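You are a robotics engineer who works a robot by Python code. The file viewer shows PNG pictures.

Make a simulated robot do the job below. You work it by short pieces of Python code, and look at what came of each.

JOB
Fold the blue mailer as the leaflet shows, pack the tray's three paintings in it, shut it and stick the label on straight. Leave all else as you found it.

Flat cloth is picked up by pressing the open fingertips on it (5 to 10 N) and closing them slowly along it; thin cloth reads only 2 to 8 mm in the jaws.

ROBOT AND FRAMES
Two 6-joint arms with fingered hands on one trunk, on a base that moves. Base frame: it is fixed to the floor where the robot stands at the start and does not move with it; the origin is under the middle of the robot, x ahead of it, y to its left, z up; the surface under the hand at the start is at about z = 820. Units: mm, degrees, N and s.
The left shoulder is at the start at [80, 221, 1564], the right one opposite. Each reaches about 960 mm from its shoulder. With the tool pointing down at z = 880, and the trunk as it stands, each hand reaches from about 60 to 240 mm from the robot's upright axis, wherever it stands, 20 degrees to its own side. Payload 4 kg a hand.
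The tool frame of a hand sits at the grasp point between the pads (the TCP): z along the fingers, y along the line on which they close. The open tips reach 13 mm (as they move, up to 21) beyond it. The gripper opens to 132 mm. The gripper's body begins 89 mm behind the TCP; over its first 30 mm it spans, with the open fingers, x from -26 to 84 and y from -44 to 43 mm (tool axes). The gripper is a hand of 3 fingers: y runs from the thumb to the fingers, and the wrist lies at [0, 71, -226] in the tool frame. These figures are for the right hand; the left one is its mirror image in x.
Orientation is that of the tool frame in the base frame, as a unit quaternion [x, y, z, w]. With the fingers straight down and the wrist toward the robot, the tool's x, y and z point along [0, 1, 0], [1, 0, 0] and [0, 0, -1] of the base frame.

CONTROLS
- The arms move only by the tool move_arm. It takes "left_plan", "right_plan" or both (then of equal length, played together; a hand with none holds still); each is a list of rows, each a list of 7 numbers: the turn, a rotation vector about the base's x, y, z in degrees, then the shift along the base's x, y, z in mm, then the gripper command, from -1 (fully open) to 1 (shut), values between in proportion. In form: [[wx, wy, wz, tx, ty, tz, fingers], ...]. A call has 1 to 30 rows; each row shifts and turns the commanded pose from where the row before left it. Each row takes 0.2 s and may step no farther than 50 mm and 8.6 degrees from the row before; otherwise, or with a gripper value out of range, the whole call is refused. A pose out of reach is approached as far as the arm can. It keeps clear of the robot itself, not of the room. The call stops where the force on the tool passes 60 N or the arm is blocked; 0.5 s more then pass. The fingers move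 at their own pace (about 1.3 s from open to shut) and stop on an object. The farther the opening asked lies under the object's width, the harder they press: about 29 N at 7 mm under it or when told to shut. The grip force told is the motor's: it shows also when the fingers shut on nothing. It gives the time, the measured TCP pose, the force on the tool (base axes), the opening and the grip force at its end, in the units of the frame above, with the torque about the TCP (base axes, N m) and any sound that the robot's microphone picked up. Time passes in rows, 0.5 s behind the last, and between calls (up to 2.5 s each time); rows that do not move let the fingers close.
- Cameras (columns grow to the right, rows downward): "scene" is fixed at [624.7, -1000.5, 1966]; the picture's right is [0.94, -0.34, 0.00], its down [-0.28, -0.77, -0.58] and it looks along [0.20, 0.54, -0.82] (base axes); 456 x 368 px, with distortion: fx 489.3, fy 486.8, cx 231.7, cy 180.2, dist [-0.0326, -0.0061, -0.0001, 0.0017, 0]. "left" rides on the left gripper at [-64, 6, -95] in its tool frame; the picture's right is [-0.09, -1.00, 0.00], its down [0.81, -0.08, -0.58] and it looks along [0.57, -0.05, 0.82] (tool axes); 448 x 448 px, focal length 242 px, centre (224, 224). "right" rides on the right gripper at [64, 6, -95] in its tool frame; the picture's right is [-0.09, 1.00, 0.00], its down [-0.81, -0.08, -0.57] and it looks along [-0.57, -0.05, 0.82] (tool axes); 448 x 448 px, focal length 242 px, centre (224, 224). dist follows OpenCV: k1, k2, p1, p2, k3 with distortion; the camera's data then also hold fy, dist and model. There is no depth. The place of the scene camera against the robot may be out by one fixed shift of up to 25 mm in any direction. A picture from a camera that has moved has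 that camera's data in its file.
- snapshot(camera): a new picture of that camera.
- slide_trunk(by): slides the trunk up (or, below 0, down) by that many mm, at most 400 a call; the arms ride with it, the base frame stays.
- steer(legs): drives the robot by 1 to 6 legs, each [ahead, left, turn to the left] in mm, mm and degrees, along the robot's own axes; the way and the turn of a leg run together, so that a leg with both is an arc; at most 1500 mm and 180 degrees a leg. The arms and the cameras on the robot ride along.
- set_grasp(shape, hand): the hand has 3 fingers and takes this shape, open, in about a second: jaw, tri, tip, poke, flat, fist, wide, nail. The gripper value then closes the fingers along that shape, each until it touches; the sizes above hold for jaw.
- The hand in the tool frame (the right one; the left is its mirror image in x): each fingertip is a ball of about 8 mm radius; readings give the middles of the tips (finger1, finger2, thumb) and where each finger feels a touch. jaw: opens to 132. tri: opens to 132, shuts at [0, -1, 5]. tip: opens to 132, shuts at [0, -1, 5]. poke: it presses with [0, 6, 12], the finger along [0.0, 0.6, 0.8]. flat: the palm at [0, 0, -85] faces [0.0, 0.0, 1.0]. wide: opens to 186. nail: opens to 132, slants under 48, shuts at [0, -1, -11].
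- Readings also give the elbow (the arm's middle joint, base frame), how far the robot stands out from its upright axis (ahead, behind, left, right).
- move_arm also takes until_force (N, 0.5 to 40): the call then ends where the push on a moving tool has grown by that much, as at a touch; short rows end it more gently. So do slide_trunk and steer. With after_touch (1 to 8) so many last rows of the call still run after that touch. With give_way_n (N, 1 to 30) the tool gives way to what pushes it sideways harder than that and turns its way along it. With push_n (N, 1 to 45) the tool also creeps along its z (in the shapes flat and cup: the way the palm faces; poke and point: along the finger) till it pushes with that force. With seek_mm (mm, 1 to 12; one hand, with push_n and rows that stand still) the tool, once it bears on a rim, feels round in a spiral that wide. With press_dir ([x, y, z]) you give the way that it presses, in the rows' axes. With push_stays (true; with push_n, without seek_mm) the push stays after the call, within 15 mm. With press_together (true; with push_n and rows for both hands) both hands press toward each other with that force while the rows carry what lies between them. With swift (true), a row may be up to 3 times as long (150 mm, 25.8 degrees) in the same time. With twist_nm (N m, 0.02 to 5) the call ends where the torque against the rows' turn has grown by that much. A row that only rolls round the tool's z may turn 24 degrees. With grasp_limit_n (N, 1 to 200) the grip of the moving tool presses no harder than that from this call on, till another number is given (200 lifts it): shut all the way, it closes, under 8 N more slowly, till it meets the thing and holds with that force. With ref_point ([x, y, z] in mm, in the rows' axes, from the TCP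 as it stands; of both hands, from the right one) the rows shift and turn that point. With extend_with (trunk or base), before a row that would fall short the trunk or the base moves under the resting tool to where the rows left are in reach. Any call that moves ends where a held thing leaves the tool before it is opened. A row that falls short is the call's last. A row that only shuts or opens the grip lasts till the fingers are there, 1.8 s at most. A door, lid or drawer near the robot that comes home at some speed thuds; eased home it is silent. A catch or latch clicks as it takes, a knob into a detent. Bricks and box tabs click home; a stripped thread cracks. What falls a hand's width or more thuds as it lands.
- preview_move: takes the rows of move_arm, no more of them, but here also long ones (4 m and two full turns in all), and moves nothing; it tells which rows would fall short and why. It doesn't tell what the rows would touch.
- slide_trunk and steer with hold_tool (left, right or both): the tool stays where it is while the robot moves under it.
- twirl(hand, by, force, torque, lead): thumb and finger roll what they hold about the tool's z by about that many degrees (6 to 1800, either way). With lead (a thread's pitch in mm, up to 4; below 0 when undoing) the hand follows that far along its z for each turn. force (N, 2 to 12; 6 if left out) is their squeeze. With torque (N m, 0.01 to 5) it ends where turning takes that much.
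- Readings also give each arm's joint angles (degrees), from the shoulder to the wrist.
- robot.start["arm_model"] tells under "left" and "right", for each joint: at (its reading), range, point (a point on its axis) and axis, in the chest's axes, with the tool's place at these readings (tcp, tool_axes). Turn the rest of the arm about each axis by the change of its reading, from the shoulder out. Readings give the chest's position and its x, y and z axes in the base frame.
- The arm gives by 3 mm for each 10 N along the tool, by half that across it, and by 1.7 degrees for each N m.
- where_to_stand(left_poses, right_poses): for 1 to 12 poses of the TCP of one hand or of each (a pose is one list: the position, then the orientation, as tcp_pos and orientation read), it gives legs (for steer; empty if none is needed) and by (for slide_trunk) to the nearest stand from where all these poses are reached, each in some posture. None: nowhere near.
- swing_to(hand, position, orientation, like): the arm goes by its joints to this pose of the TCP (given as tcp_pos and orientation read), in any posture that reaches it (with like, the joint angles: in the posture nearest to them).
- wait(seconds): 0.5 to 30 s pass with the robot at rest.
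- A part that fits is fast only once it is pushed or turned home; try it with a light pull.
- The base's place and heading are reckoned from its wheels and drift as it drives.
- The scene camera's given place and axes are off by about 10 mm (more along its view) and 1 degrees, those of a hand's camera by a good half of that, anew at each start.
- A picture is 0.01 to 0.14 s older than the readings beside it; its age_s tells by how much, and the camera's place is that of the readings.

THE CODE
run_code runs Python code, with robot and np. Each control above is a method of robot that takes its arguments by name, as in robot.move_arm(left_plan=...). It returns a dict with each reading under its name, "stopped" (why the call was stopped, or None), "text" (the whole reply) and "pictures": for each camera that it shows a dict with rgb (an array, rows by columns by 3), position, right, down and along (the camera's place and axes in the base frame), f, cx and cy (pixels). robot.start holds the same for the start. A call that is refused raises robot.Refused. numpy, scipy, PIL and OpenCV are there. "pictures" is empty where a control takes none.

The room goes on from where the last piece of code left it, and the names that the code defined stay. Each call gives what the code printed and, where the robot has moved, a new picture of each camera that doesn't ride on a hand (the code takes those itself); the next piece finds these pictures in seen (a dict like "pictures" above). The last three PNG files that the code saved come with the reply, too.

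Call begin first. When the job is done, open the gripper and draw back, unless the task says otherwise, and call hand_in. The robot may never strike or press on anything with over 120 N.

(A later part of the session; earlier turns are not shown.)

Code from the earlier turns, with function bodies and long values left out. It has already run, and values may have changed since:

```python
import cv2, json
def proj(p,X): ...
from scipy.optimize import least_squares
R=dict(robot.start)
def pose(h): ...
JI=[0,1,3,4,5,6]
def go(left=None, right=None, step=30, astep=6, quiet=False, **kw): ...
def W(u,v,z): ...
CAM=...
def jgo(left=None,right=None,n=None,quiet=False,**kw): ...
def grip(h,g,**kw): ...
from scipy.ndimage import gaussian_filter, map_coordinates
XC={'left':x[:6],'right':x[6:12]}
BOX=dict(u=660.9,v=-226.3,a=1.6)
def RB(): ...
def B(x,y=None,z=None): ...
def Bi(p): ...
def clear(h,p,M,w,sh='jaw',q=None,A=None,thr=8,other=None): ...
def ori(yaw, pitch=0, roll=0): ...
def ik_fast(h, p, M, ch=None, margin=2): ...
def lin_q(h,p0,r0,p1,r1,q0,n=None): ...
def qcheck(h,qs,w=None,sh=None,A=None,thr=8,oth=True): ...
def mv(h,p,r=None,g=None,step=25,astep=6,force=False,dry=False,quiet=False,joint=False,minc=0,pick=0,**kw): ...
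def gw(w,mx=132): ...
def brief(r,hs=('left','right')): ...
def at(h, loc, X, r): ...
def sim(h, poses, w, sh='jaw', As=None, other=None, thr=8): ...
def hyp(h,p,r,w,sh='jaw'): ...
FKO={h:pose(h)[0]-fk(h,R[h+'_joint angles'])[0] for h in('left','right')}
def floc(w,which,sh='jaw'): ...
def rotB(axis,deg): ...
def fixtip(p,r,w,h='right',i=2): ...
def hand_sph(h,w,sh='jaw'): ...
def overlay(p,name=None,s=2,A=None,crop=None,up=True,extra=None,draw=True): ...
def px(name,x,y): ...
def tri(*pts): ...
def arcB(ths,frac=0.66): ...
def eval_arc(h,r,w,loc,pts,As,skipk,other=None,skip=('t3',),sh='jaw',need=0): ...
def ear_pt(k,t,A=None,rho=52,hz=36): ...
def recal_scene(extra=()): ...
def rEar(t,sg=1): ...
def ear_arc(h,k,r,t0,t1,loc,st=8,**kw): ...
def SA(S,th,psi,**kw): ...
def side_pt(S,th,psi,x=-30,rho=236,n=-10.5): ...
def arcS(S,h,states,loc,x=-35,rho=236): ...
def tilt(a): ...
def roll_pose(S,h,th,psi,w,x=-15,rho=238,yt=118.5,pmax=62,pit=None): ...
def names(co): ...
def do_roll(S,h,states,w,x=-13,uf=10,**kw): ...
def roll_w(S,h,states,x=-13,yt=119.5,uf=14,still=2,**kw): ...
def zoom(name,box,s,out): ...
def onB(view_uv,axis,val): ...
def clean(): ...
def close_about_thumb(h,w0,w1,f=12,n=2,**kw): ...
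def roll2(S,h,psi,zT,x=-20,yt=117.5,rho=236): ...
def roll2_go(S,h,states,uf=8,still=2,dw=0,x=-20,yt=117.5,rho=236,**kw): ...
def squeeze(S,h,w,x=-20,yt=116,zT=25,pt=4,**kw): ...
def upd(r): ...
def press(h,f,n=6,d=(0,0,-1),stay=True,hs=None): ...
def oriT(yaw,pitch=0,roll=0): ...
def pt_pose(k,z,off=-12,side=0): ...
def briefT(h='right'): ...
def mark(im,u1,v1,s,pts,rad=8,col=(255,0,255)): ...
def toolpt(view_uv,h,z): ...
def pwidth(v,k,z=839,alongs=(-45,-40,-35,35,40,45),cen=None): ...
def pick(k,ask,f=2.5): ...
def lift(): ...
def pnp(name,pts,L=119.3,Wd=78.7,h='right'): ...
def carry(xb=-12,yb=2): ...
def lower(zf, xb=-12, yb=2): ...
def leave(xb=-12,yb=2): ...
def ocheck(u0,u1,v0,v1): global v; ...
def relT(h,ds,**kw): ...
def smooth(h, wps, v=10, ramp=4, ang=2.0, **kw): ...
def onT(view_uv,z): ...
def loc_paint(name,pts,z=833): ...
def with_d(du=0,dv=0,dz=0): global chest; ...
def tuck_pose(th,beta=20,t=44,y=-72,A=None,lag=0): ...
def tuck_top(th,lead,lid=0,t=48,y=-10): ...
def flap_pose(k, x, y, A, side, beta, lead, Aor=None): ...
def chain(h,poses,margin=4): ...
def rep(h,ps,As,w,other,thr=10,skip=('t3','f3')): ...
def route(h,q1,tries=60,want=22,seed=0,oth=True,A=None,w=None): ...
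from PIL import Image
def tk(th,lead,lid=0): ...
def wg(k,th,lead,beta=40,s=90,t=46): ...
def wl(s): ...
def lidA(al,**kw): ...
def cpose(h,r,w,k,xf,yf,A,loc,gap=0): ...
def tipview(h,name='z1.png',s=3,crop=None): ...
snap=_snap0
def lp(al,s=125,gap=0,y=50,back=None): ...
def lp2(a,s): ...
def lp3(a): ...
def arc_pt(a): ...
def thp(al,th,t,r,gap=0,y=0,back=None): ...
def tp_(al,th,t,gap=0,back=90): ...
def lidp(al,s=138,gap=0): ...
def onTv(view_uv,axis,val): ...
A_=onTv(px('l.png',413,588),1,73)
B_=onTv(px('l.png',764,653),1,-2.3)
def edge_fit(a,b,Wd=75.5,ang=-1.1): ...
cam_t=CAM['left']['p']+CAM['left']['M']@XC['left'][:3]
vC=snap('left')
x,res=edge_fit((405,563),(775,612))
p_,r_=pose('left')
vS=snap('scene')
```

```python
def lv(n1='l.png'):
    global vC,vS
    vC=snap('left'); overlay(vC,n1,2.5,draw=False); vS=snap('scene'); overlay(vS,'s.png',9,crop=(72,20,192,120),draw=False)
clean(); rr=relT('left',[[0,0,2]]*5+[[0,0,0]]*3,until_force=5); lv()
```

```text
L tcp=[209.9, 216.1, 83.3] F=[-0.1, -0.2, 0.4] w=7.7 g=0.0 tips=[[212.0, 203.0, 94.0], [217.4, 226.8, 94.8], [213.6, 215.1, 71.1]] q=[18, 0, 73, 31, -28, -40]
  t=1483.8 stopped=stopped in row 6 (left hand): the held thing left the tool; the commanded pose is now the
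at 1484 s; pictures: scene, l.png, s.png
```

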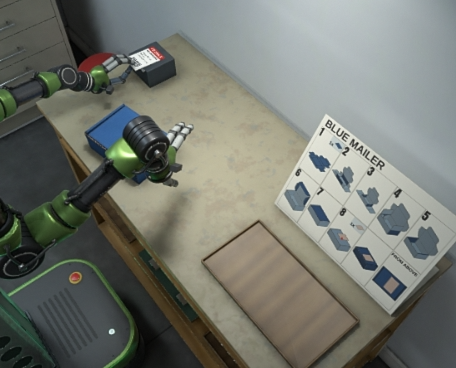

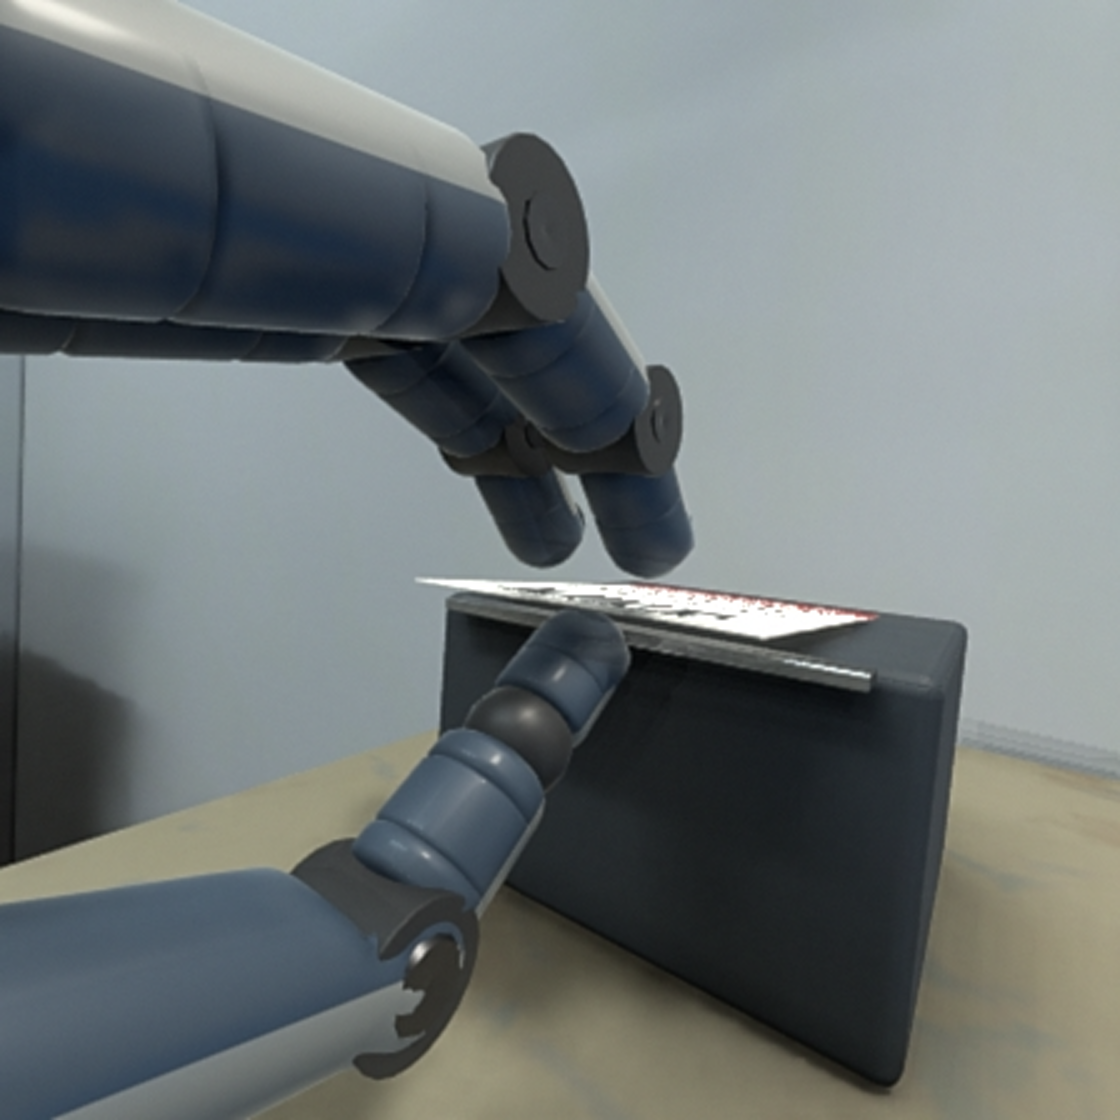

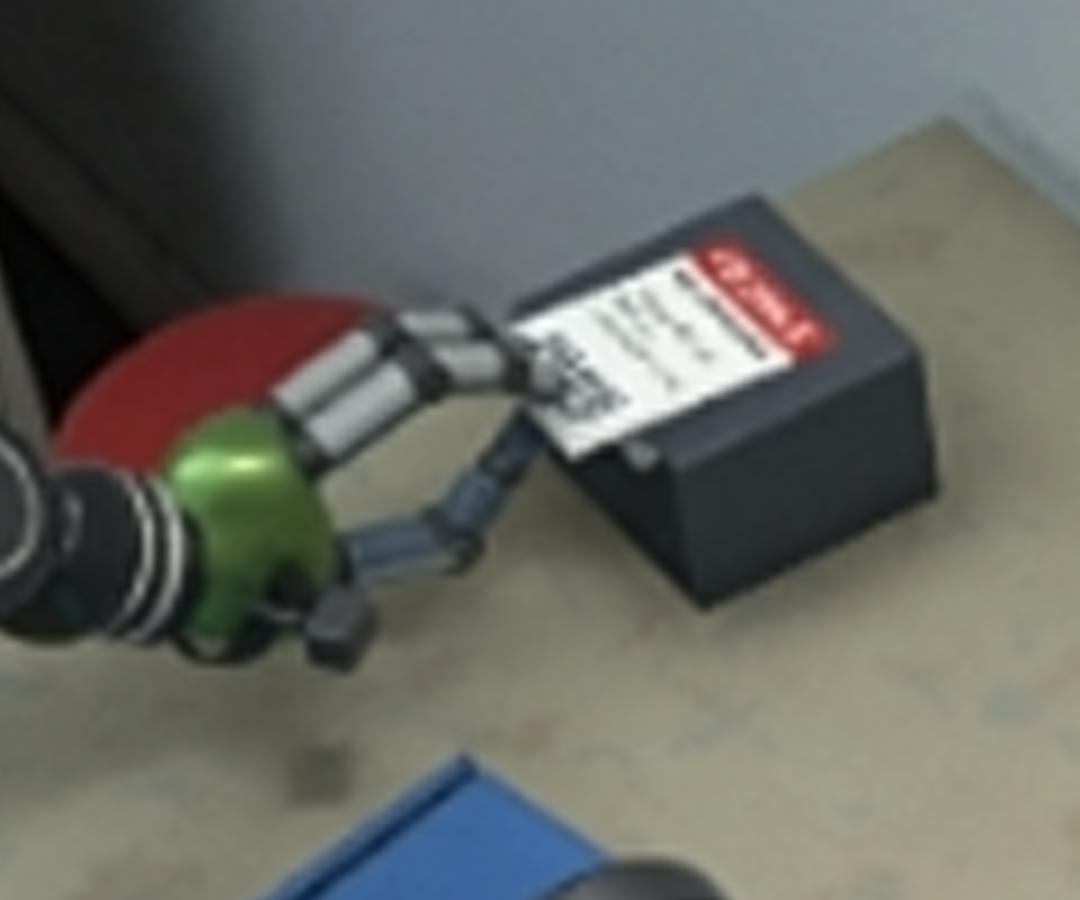

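```python
clean(); relT('left',[[0.2,0,-2]]*3+[[0,0,0]],quiet=True)
rr=grip('left',1,grasp_limit_n=12); brief(rr,['left'])
rr=upd(robot.wait(seconds=1.5)); brief(rr,['left']); print(R['left_fingertips'],R.get('left_touch'))
lv()
```

```text
L tcp=[209.9, 215.6, 77.8] F=[0.0, -0.1, -0.0] w=0.3 g=12.1 tips=[[211.4, 203.3, 84.2], [216.7, 226.7, 83.5], [212.5, 214.5, 71.0]] q=[18, 1, 71, 32, -27, -41] touch=[[210.8, 203.4, 77.7], [217.3, 225.5, 77.5], [212.5, 215.1, 78.3]]
  t=1486.0 stopped= 
L tcp=[209.8, 215.6, 77.8] F=[0.0, 0.0, 0.1] w=0.2 g=11.6 tips=[[211.3, 203.2, 84.2], [216.6, 226.7, 83.5], [212.3, 214.5, 71.0]] q=[18, 1, 71, 32, -27, -41] touch=[[210.9, 202.7, 77.7], [217.5, 225.4, 78.0], [212.2, 215.6, 78.2]]
  t=1487.5 stopped= 
[[-11.8, 6.4, 4.0], [12.2, 5.7, 4.4], [-0.6, -6.8, 2.7]] [[-12.4, -0.1, 3.7], [11.2, 0.2, 5.5], [0.5, 0.4, 2.3]]
at 1488 s; pictures: scene, l.png, s.png
```

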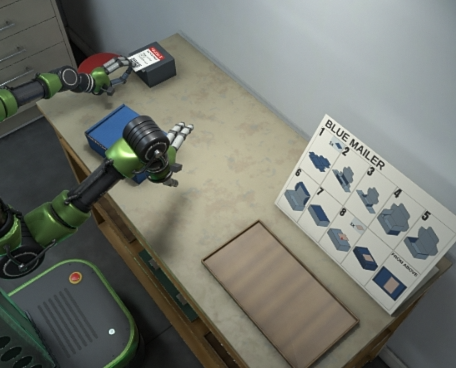

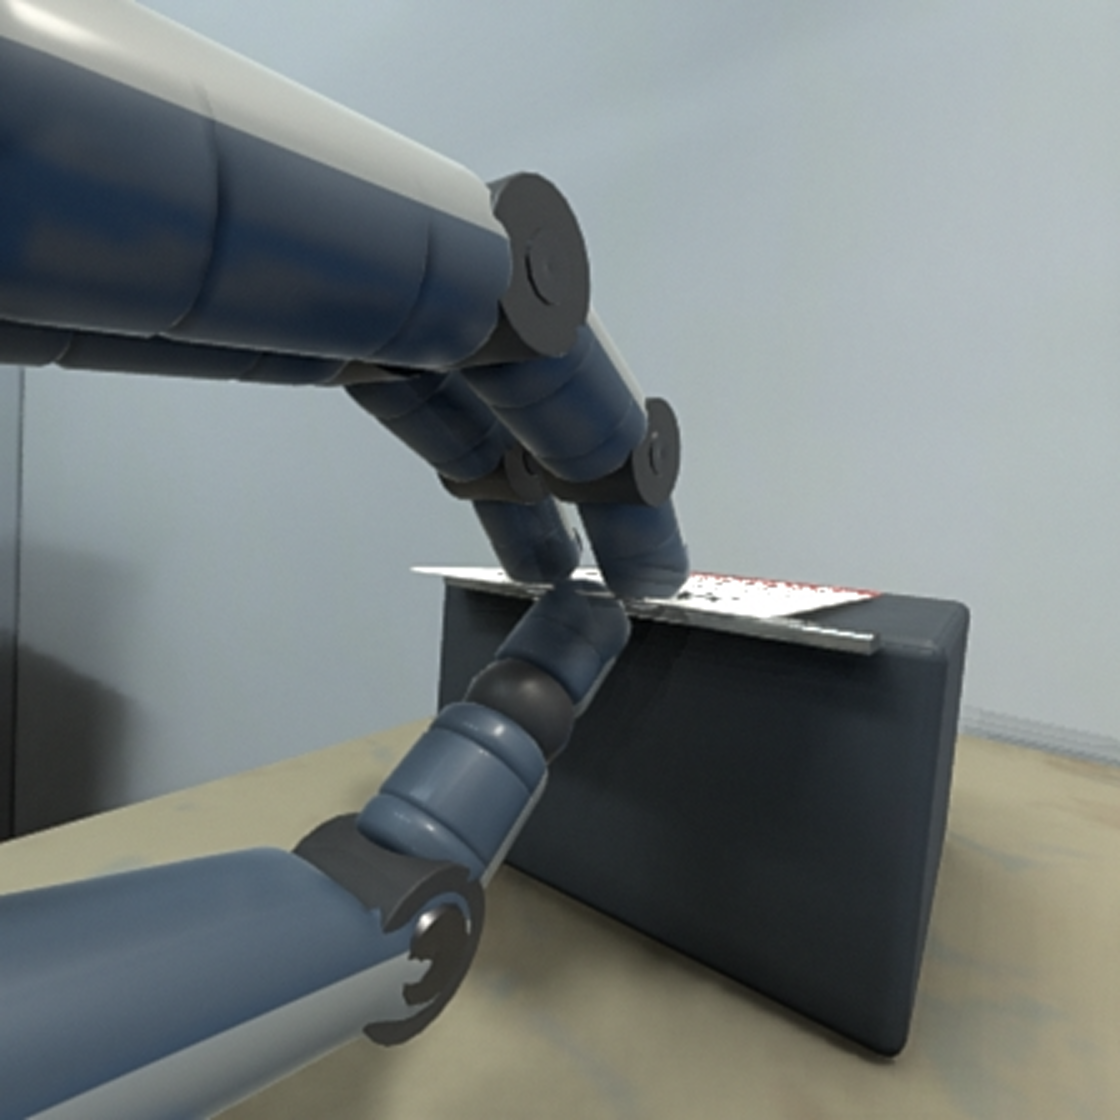

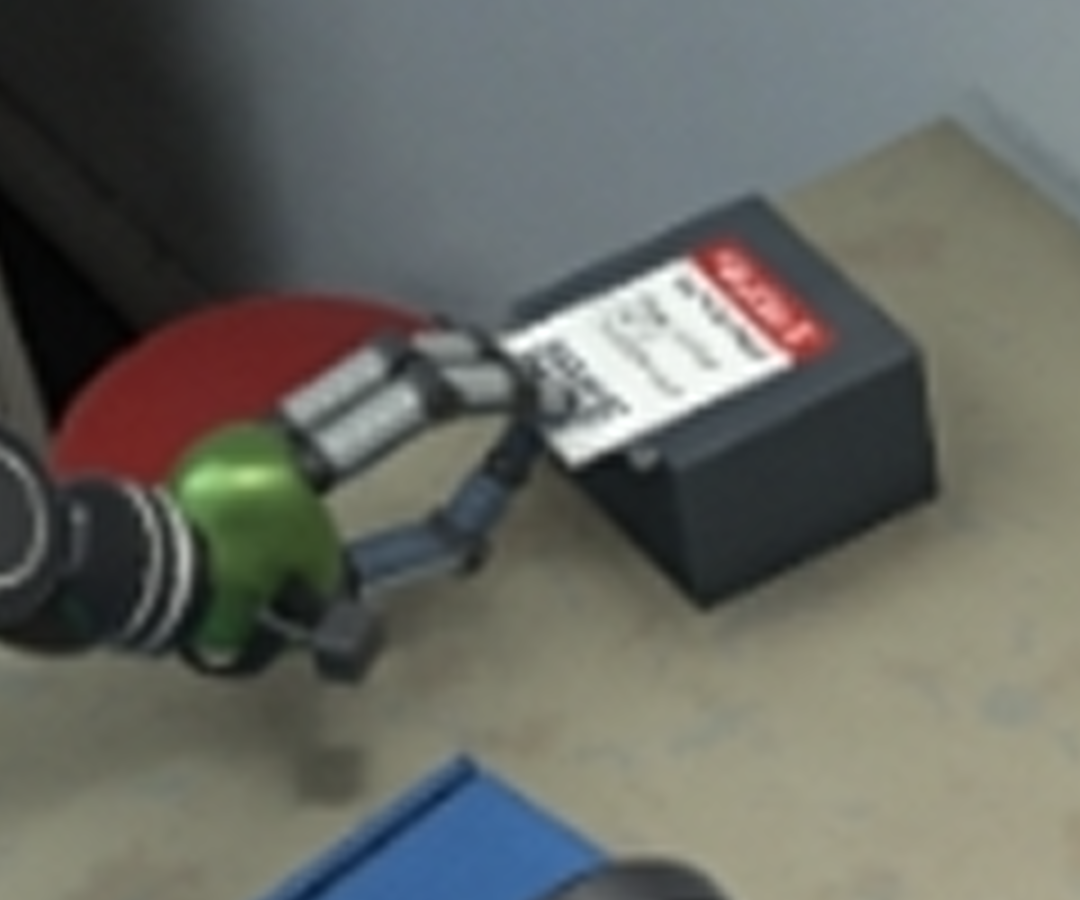

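```python
clean(); rr=relT('left',[[0,0,2]]*10+[[0,0,0]]*2,until_force=5); lv()
```

```text
L tcp=[208.9, 215.9, 97.4] F=[-0.1, -0.2, -0.1] w=0.2 g=12.1 tips=[[211.4, 203.2, 103.2], [215.7, 227.0, 103.1], [211.5, 214.7, 90.6]] q=[18, 0, 76, 29, -30, -37] touch=[[210.6, 203.6, 96.9], [215.3, 225.6, 96.8], [212.0, 215.5, 97.7]]
  t=1490.0 stopped=
at 1490 s; pictures: scene, l.png, s.png
```

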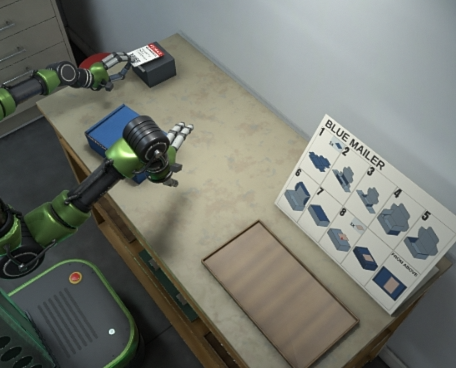

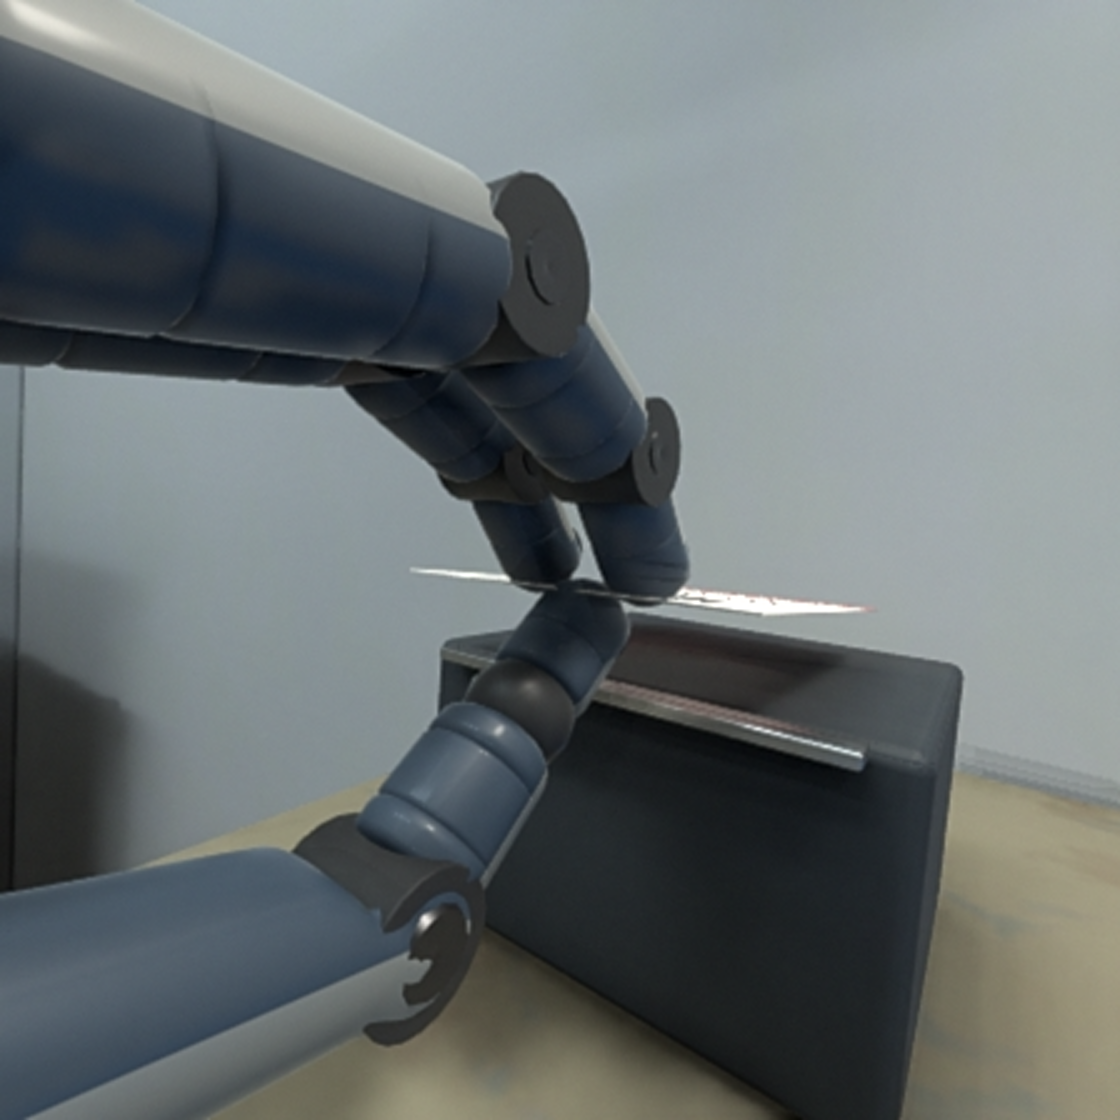

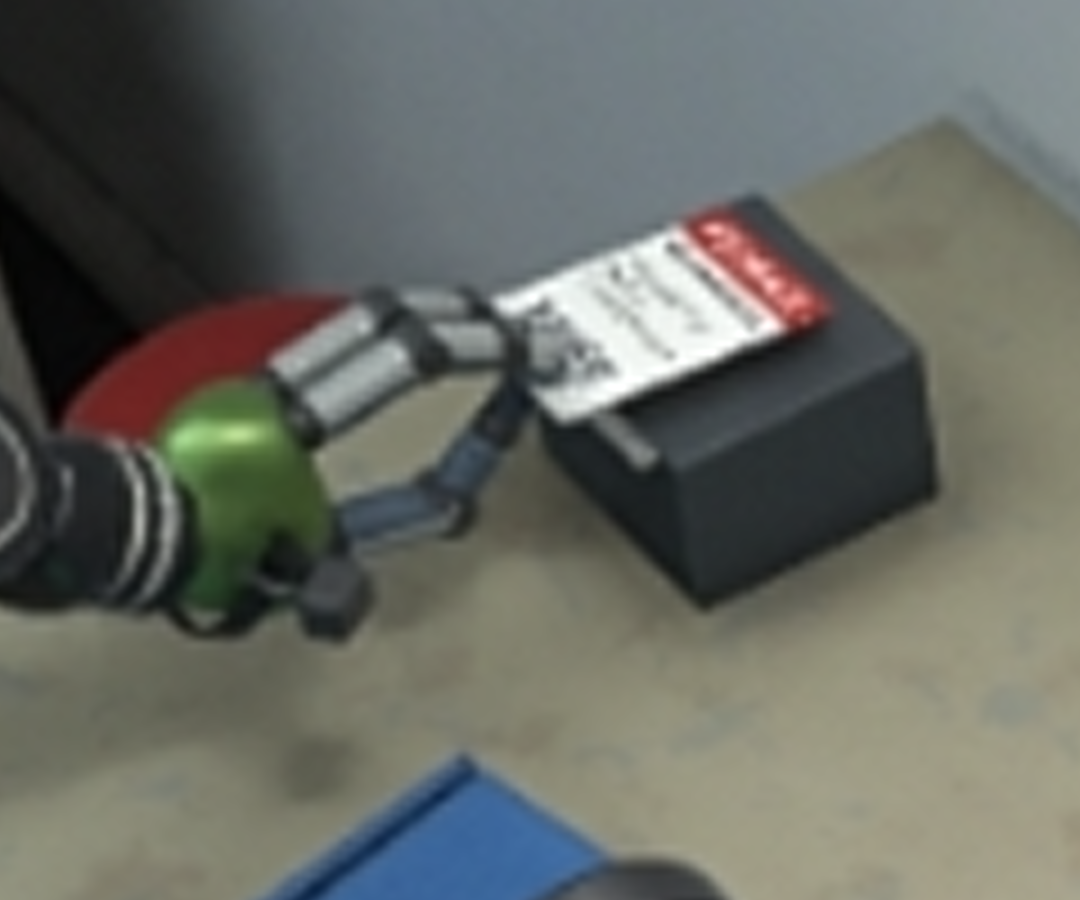

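```python
im=np.asarray(Image.open('lab.png').convert('RGB')).astype(float)
def edge_line(g,a,b,n=25,wd=5,trim=0.12):
    a,b=np.array(a,float),np.array(b,float); d=(b-a)/np.linalg.norm(b-a); nn=np.array([-d[1],d[0]]); pts=[]; ts=np.arange(-wd,wd+0.01,0.25)
    for s in np.linspace(trim,1-trim,n):
        c=a+(b-a)*s; pr=map_coordinates(g,[c[1]+ts*nn[1]-0.5,c[0]+ts*nn[0]-0.5],order=1); gr=np.abs(np.gradient(pr)); w=np.maximum(gr-0.5*gr.max(),0)
        if w.sum()>0: pts.append(c+nn*(w@ts)/w.sum())
    pts=np.array(pts)
    for it in range(3):
        m=pts.mean(0); u=np.linalg.svd(pts-m)[2][0]; r=np.abs((pts-m)@np.array([-u[1],u[0]])); pts=pts[r<=max(0.4,2.0*np.median(r)+1e-6)]
    m=pts.mean(0); u=np.linalg.svd(pts-m)[2][0]; return m,u,pts
def isect(l1,l2):
    t=np.linalg.solve(np.c_[l1[1],-l2[1]],l2[0]-l1[0]); return l1[0]+l1[1]*t[0]
def quad(g,Q,**kw):
    L=[edge_line(g,Q[i],Q[(i+1)%4],**kw) for i in range(4)]; return np.array([isect(L[i-1],L[i]) for i in range(4)])
g=im[...,0]; Qb=quad(g,[(493,101),(655,93),(643,221),(495,230)]); Ql=quad(g,[(560,117),(615,114),(609,208),(558,211)])
Hh=cv2.getPerspectiveTransform(Qb.astype(np.float32),np.float32([[78.2,109.7],[78.2,-109.7],[-78.2,-109.7],[-78.2,109.7]]))
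Lb=cv2.perspectiveTransform(Ql[None].astype(np.float32),Hh)[0]; print(Qb.round(1),Lb.round(1),Lb.mean(0))
Image.open('lab.png').crop((290,70,680,260)).resize((1170,570),Image.BICUBIC).save('z1.png')
for yw,pt,ro in ((180,0,-30),(180,-10,-30),(90,0,-30),(90,20,-30),(135,0,-30),(180,0,30),(90,20,30)):
    r=ori(yw,pt,ro); ax=r.apply(CAM['right']['M'][:,2]); cp=B(0,-10,72)-ax*215; p=cp-r.apply(CAM['right']['p'])
    print(yw,pt,ro,RB().inv().apply(ax).round(2),Bi(p).round(),[q.round().astype(int)[JI].tolist() for q in ik_fast('right',p-FKO['right'],r.as_matrix())][:1])
```

```text
[[491.6 101.1]
 [656.1  92.4]
 [642.9 221.6]
 [493.3 231.2]] [[ 56.7  17.1]
 [ 55.  -56.7]
 [-56.6 -56.9]
 [-57.1  16.7]] [ -0.5005007 -19.949072 ]
180 0 -30 [ 0.06  0.91 -0.42] [  -6. -101.  111.] [[-11, -1, 100, -153, 59, 5]]
180 -10 -30 [ 0.2   0.89 -0.4 ] [ -20. -100.  109.] [[-12, -9, 106, -154, 46, 6]]
90 0 -30 [ 0.91 -0.06 -0.42] [-91.  -4. 111.] [[-59, -1, 101, -49, -109, -44]]
90 20 -30 [ 0.89  0.23 -0.39] [-90. -31. 109.] [[-45, -13, 113, -33, -88, -53]]
135 0 -30 [ 0.68  0.6  -0.42] [-69. -70. 111.] [[-34, -16, 115, -31, -61, -95]]
180 0 30 [ 0.06  0.09 -0.99] [ -6. -22. 171.] [[-50, 16, 89, -45, -85, -157]]
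90 20 30 [ 0.1   0.23 -0.97] [-13. -31. 168.] []
at 1490 s; pictures: z1.png
```

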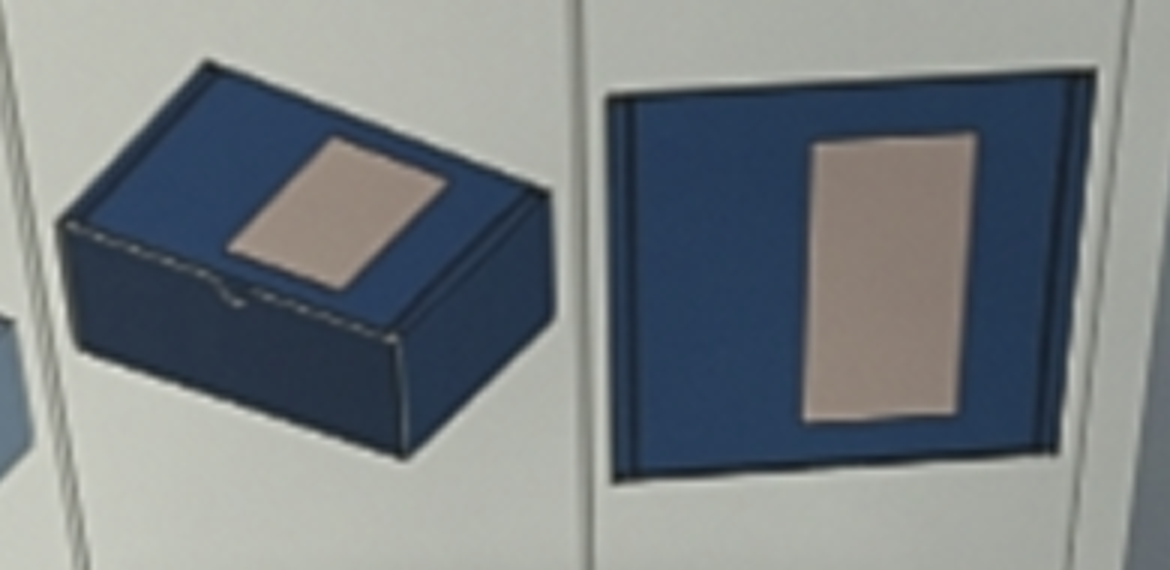

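```python
r=ori(180,0,22); ax=r.apply(CAM['right']['M'][:,2]); cp=B(0,-5,72)-ax*235; p=cp-r.apply(CAM['right']['p'])
o=ik_fast('right',p-FKO['right'],r.as_matrix()); print(Bi(p).round(),[q.round() for q in o])
q1=[q for q in o if q[5]<0][0]; b=route('right',q1,want=35); print(b)
if b[0]>25:
    for v in b[1]+[q1]: jgo(right=v,quiet=True)
    rr=go(right=(p,r)); brief(rr,['left'])
    vR=snap('right'); overlay(vR,'r.png',2.5)
    overlay(vR,'r0.png',2.5,draw=False)
```

```text
[ -8. -35. 188.] [array([ -46.,   14.,    0.,   98.,  -37.,  -85., -159.]), array([-46.,  14.,   0.,  98., 143.,  85.,  21.])]
(99, [], {})
R tcp=[-7.8, -35.3, 187.1] F=[-0.4, -0.5, -0.2] w=130.8 g=0.1 tips=[[-82.1, -48.0, 186.6], [-81.3, -26.0, 178.1], [67.3, -37.0, 183.4]] q=[-46, 13, 98, -37, -85, -159]
  t=1495.9 stopped= 
L tcp=[210.2, 217.5, 96.4] F=[-0.2, -0.9, 0.6] w=0.2 g=12.3 tips=[[212.8, 204.8, 102.1], [217.0, 228.5, 102.1], [212.7, 216.3, 89.6]] q=[18, 0, 76, 29, -30, -37] touch=[[211.7, 204.8, 96.3], [216.4, 227.7, 96.9], [212.6, 217.0, 97.2]]
  t=1495.9 stopped=
at 1496 s; pictures: scene, r.png, r0.png
```

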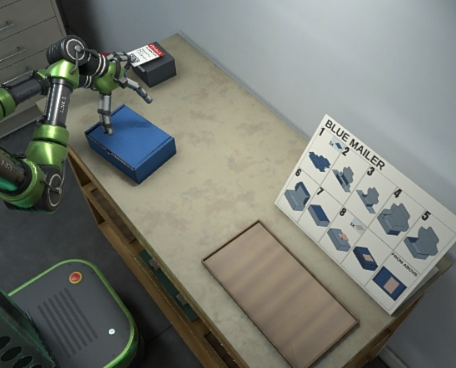

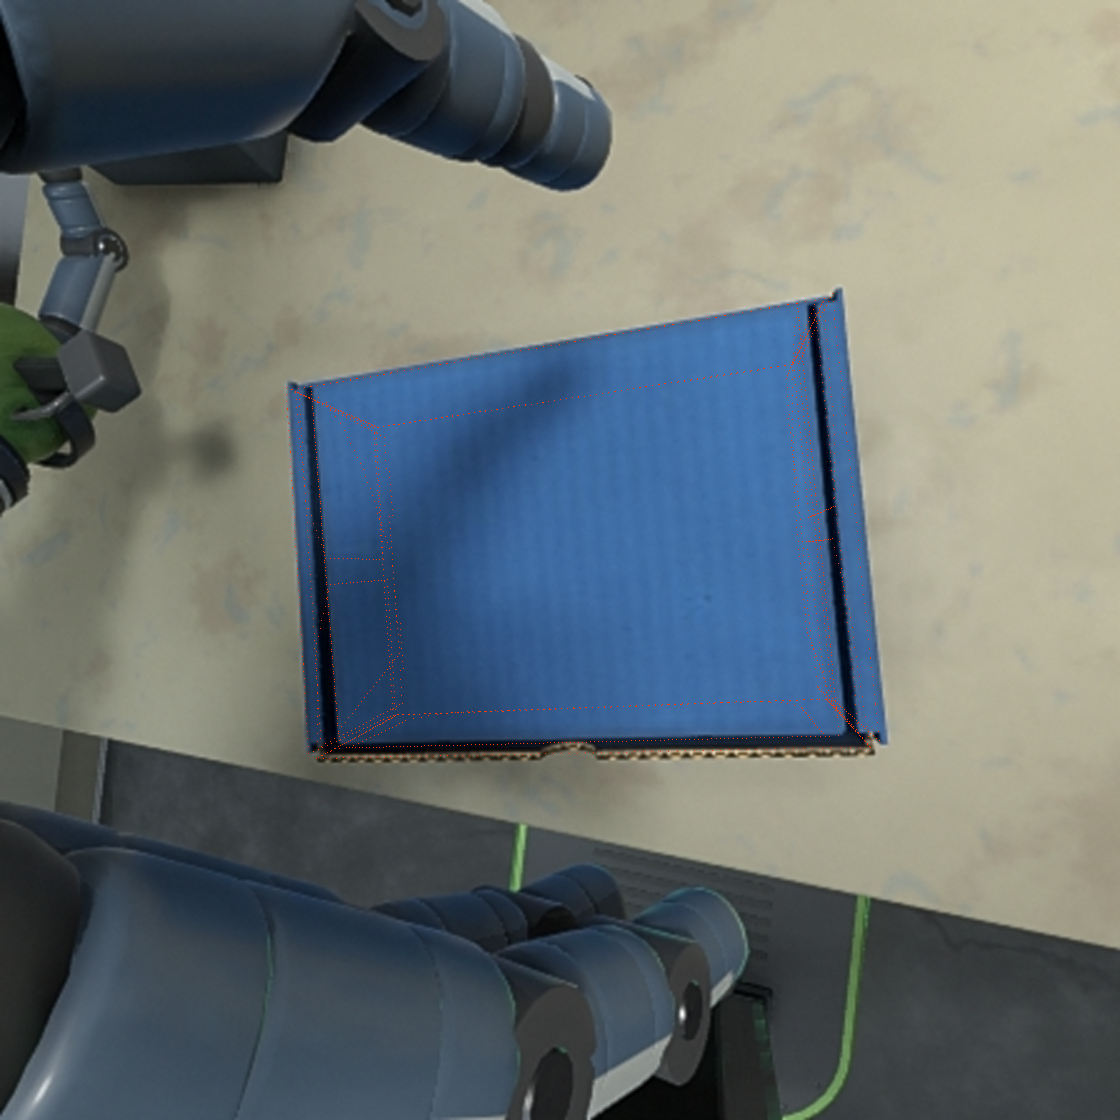

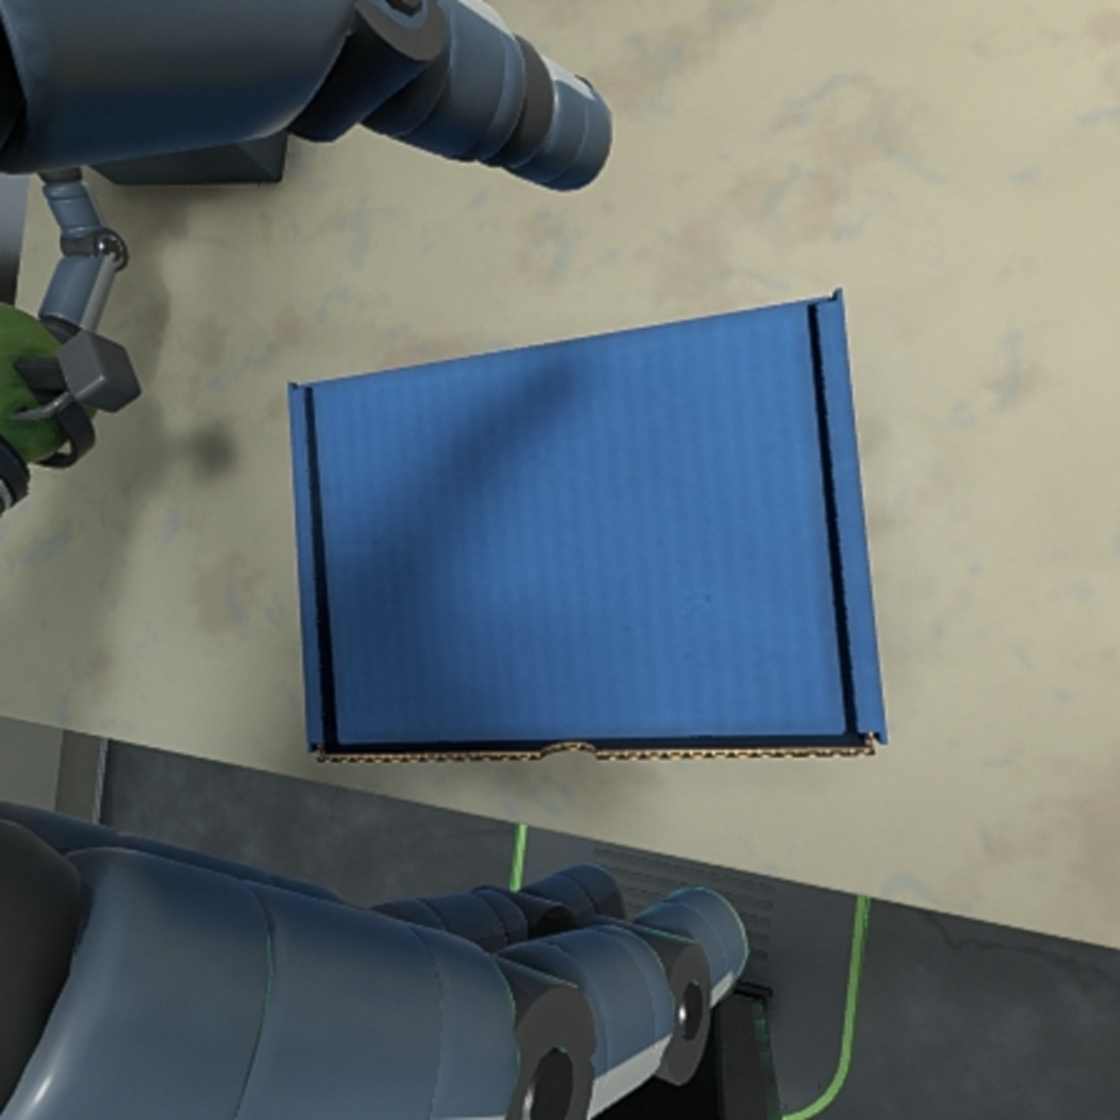

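```python
im=np.asarray(Image.open('r0.png').convert('RGB')).astype(float); g=im[...,2]-im[...,0]
Ql=quad(g,[(315,386),(808,304),(843,735),(338,741)],wd=4); Qo=np.array([(289,382),(843,289),(888,743),(308,753)])
print(Ql.round(1))
X=[onB(px('r0.png',*q),2,z) for q,z in zip(Ql,(73.6,73.6,69.5,69.5))]; print(np.round(X,1))
Xo=[onB(px('r0.png',*q),2,73.5) for q in Qo]; print(np.round(Xo,1))
for Z in (X,Xo):
    Z=np.array(Z); print(Z.mean(0).round(1),[round(np.degrees(np.arctan2(*(lambda d:(d[1],d[0]))(Z[i]-Z[j]))),2) for i,j in ((0,3),(1,2))],[round(np.degrees(np.arctan2(*(lambda d:(-d[0],d[1]))(Z[i]-Z[j]))),2) for i,j in ((0,1),(3,2))])
```

```text
[[313.2 383.9]
 [807.2 301.3]
 [845.2 733.7]
 [337.5 743.4]]
[[  76.5   95.4   73.6]
 [  75.6 -100.1   73.6]
 [ -75.4  -99.    69.5]
 [ -74.1   97.6   69.5]]
[[  79.2  106.9   73.5]
 [  77.8 -112.1   73.5]
 [ -77.8 -111.2   73.5]
 [ -76.7  108.8   73.5]]
[ 0.7 -1.5 71.6] [np.float64(-0.8), np.float64(-0.44)] [np.float64(-0.28), np.float64(-0.37)]
[ 0.6 -1.9 73.5] [np.float64(-0.68), np.float64(-0.32)] [np.float64(-0.37), np.float64(-0.28)]
at 1496 s; pictures: none, as the robot has not moved
```

```python
BOX['u']+=0.9; BOX['v']-=1.56; BOX['a']-=0.45
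LAB=dict(near=np.array([-1,0,-7.]),L=113,Wd=75.5,droop=2.5)
def lab_pose(pitch,gap,yaw=0,fx=56.5,fy=-20):
    r=ori(yaw,pitch); far=LAB['near']+LAB['L']*np.array([0,-np.sin(np.radians(LAB['droop'])),np.cos(np.radians(LAB['droop']))])
    return at('left',far,[fx,fy,73+gap],r),r
pl,rl=lab_pose(73,0); sim('left',[(pl,rl)],0,thr=15); sim('left',[(pl,rl)],10,thr=15)
othL=hyp('left',pl,rl,0)
rV=ori(180,-5,20); ax=rV.apply(CAM['right']['M'][:,2]); pV=B(25,-15,72)-ax*285-rV.apply(CAM['right']['p'])
sim('right',[(pV,rV)],132,other=hyp('left',*lab_pose(73,25),0),thr=60)
for pt,ro in ((0,0),(-10,0),(0,-15),(10,0)):
    rP2=ori(180,pt,ro); pP=at('right',floc(60,'f'),[48,-20,83],rP2); print(pt,ro); sim('right',[(pP,rP2)],60,other=othL,thr=30)
mv('left',*lab_pose(85,70),dry=True)
```

```text
0 [-43. -19. 109.] [-51 -16 104 -30 -73  67] {'front': (6.0, 't2'), 'lid': (10.2, 't2'), 'tuck': (10.2, 't2')}
0 [-43. -19. 109.] [-51 -16 104 -30 -73  67] {'front': (3.5, 't2'), 'lid': (7.2, 't2'), 'tuck': (7.2, 't2')}
0 [  3. -62. 233.] [ -42   11  108  -35  -85 -165] {'other': (18, 'fore', 'whouse')}
0 0
0 [ 86. -20.  88.] [ -33   19   76  -17  -58 -154] {'back': (20.2, 'f3'), 'lid': (1.4, 'f3'), 'other': (25, 'fore', 'whouse')}
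-10 0
0 [ 84. -20.  94.] [ -35   13   83  -24  -51 -149] {'back': (20.2, 'f3'), 'lid': (1.4, 'f3'), 'other': (10, 'fore', 'whouse')}
0 -15
0 [ 86. -21.  88.] [ -27   16   79    1  -53 -159] {'back': (19.3, 'f3'), 'lid': (-1.7, 'f3'), 'other': (49, 'f1', 'f3')}
10 0
0 [ 86. -20.  81.] [ -31   26   66  -11  -64 -157] {'back': (20.2, 'f3'), 'lid': (1.4, 'f3'), 'other': (42, 'fore', 'whouse')}
  lin clear: {'sideL': (3.6, 't1'), 'brL': (3.6, 't1'), 'inL': (5.4, 't1'), 'other': (-15, 'f1', 'f2')} [-56. -18. 107. -43. -73.  74.]
at 1496 s; pictures: none, as the robot has not moved
```

```python
oL=[hyp('left',*lab_pose(p_,g_),0) for p_,g_ in ((73,0),(73,25),(85,75))]
res=[]
for yw in (180,165,150):
  for pt in (-5,5,15):
    for ro in (0,10,20):
      for d in (250,290):
        r=ori(yw,pt,ro); ax=r.apply(CAM['right']['M'][:,2]); p=B(15,-15,72)-ax*d-r.apply(CAM['right']['p'])
        o=[q for q in ik_fast('right',p-FKO['right'],r.as_matrix(),margin=4) if q[5]<0]
        if not o: continue
        c=min(clear('right',p,r.as_matrix(),132,'jaw',o[0],None,100,x).get('other',(999,))[0] for x in oL)
        res.append((c,round(np.degrees(np.arccos(-ax[2]))),yw,pt,ro,d,Bi(p).round().tolist()))
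for x in sorted(res,reverse=True)[:14]: print(x)
```

```text
(51, 37, 165, 15, 0, 290, [14.0, -121.0, 211.0])
(44, 36, 180, -5, 0, 290, [-8.0, -117.0, 211.0])
(42, 27, 165, 15, 10, 290, [20.0, -96.0, 227.0])
(42, 25, 180, 5, 10, 290, [17.0, -91.0, 229.0])
(40, 18, 150, 15, 20, 290, [13.0, -70.0, 238.0])
(37, 37, 180, 15, 0, 250, [35.0, -95.0, 179.0])
(37, 18, 165, 15, 20, 290, [28.0, -69.0, 238.0])
(36, 35, 165, 5, 0, 290, [-10.0, -114.0, 213.0])
(34, 35, 180, 5, 0, 250, [16.0, -95.0, 181.0])
(34, 26, 180, -5, 10, 290, [-8.0, -92.0, 227.0])
(34, 18, 180, 15, 20, 290, [41.0, -64.0, 238.0])
(33, 36, 180, -5, 0, 250, [-3.0, -95.0, 179.0])
(28, 37, 150, 15, 0, 290, [-14.0, -117.0, 211.0])
(28, 27, 150, 15, 10, 290, [-1.0, -95.0, 227.0])
at 1496 s; pictures: none, as the robot has not moved
```

```python
rV=ori(180,5,10); ax=rV.apply(CAM['right']['M'][:,2]); pV=B(15,-15,72)-ax*290-rV.apply(CAM['right']['p'])
mv('right',pV,rV,minc=15)
clean(); relT('left',[[0,0,3],[0,0,6]]+[[-3,0,8]]*6+[[0,0,3]],quiet=True)
p1,r1=lab_pose(86,80)
mv('left',p1,r1,dry=True)
mid=(W(690,-60,985),oriT(4,88))
c=qcheck('left',lin_q('left',pose('left')[0]-FKO['left'],pose('left')[1],p1-FKO['left'],r1,R['left_joint angles']),thr=25); print(c)
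lv()
```

```text
R tcp=[16.3, -91.7, 230.3] F=[-0.1, 0.0, -0.2] w=130.8 g=0.0 tips=[[-58.2, -102.6, 233.9], [-57.3, -79.3, 230.1], [90.7, -93.9, 219.6]] q=[-32, 15, 106, -20, -90, -168]
  t=1497.3 stopped= 
  lin clear: {} [-57. -18. 107. -44. -73.  75.]
{'other': (42, 'f2', 'f3')}
at 1500 s; pictures: scene, l.png, s.png
```

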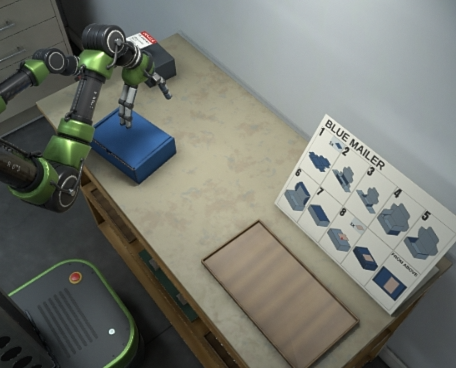

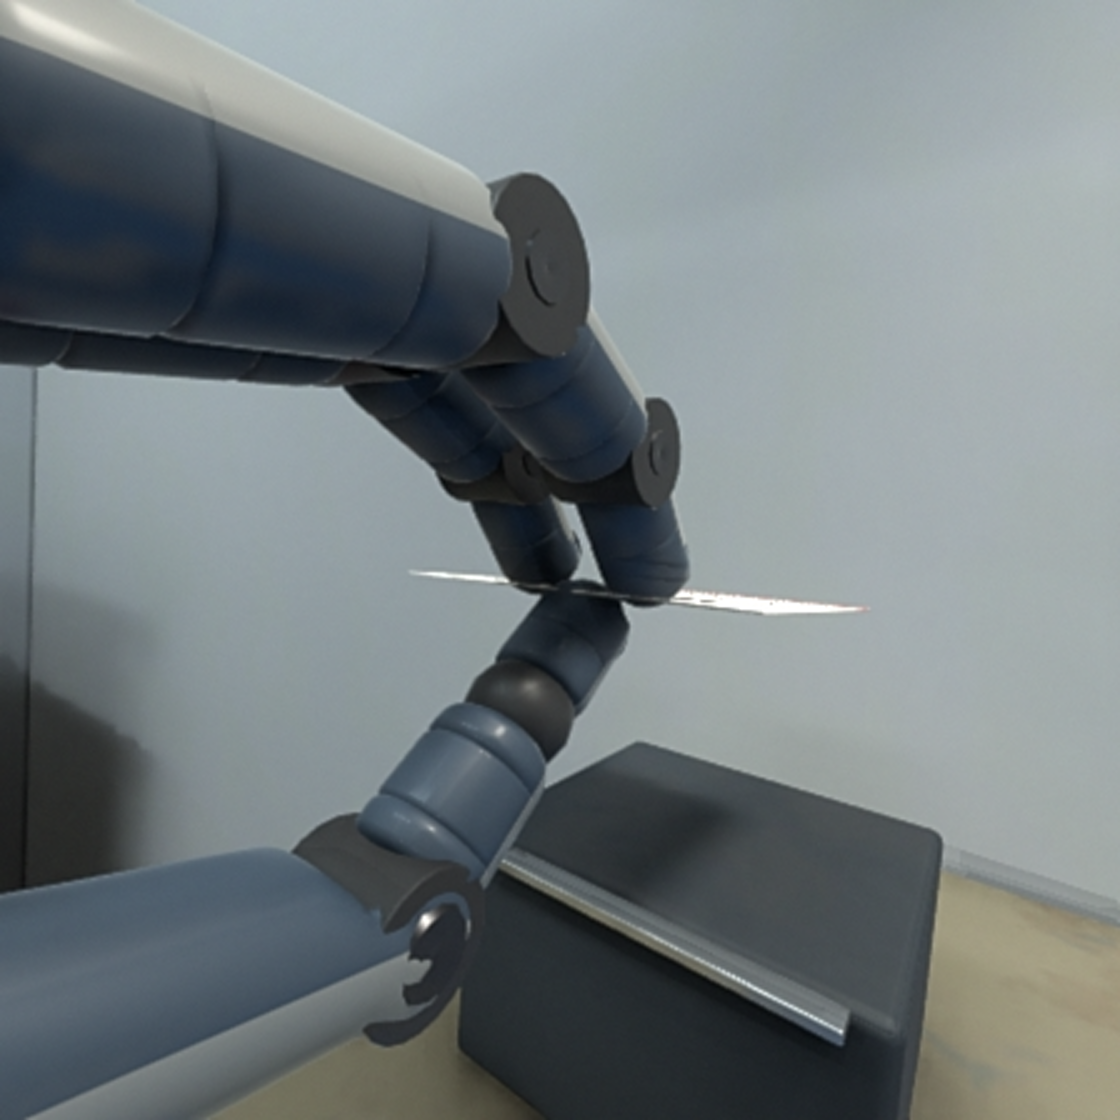

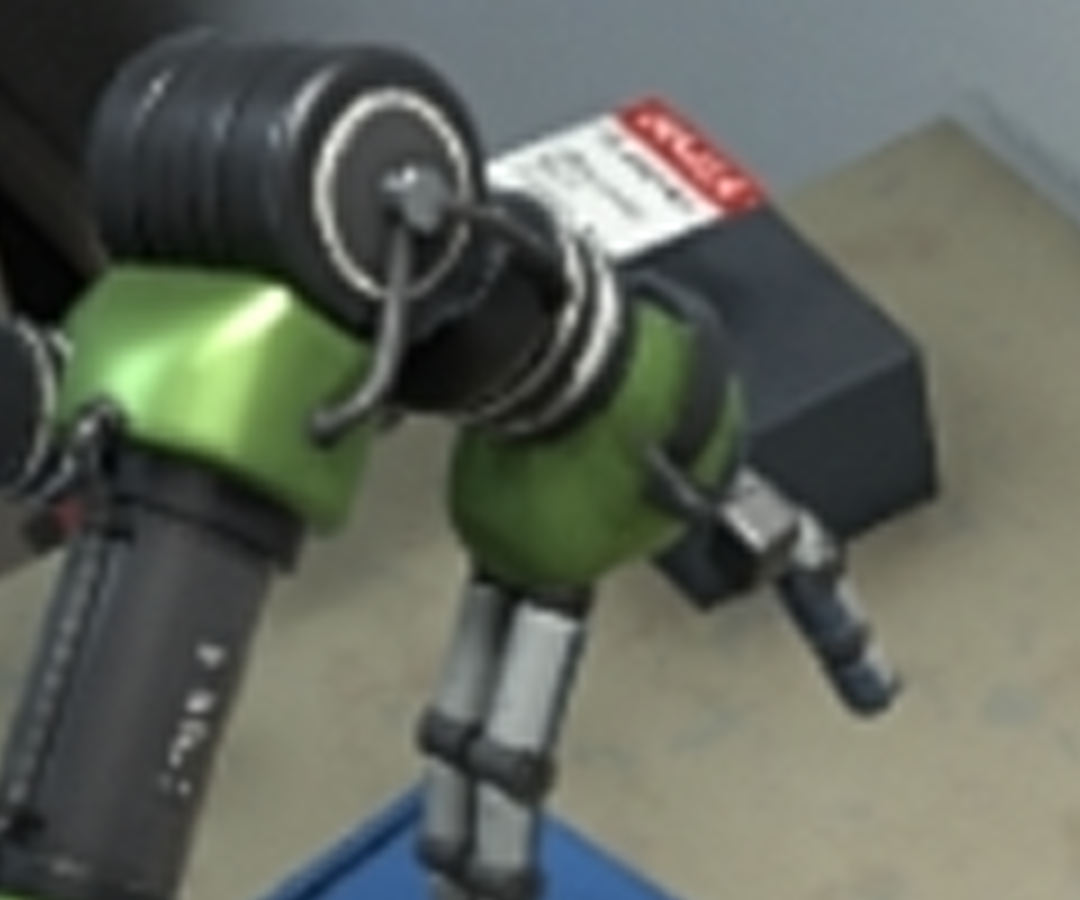

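```python
rr=smooth('left',[(p1,r1)],v=10,ramp=5)
if not rr['stopped']:
    rr=smooth('left',[lab_pose(74,20)],v=6,ramp=3)
vR=snap('right'); overlay(vR,'r.png',2.5,draw=False); vC=snap('left'); overlay(vC,'l.png',2.5,draw=False)
```

```text
L tcp=[-48.3, -20.2, 163.9] F=[-0.8, 0.6, 0.2] w=0.2 g=12.1 tips=[[-44.2, -32.2, 169.1], [-44.0, -8.4, 169.4], [-46.1, -20.8, 156.9]] q=[-56, -18, 107, -44, -72, 74] touch=[[-44.8, -32.6, 163.4], [-44.4, -9.3, 163.8], [-45.6, -20.5, 162.3]]
  t=1508.4 stopped= 
L tcp=[-43.9, -18.4, 126.9] F=[0.3, -0.1, 0.1] w=0.2 g=12.4 tips=[[-38.5, -30.3, 131.0], [-38.0, -6.1, 131.4], [-43.2, -19.0, 119.6]] q=[-51, -16, 107, -30, -76, 66] touch=[[-40.3, -30.7, 125.4], [-40.5, -7.1, 125.8], [-41.3, -18.8, 126.1]]
  t=1511.1 stopped=
at 1511 s; pictures: scene, r.png, l.png
```

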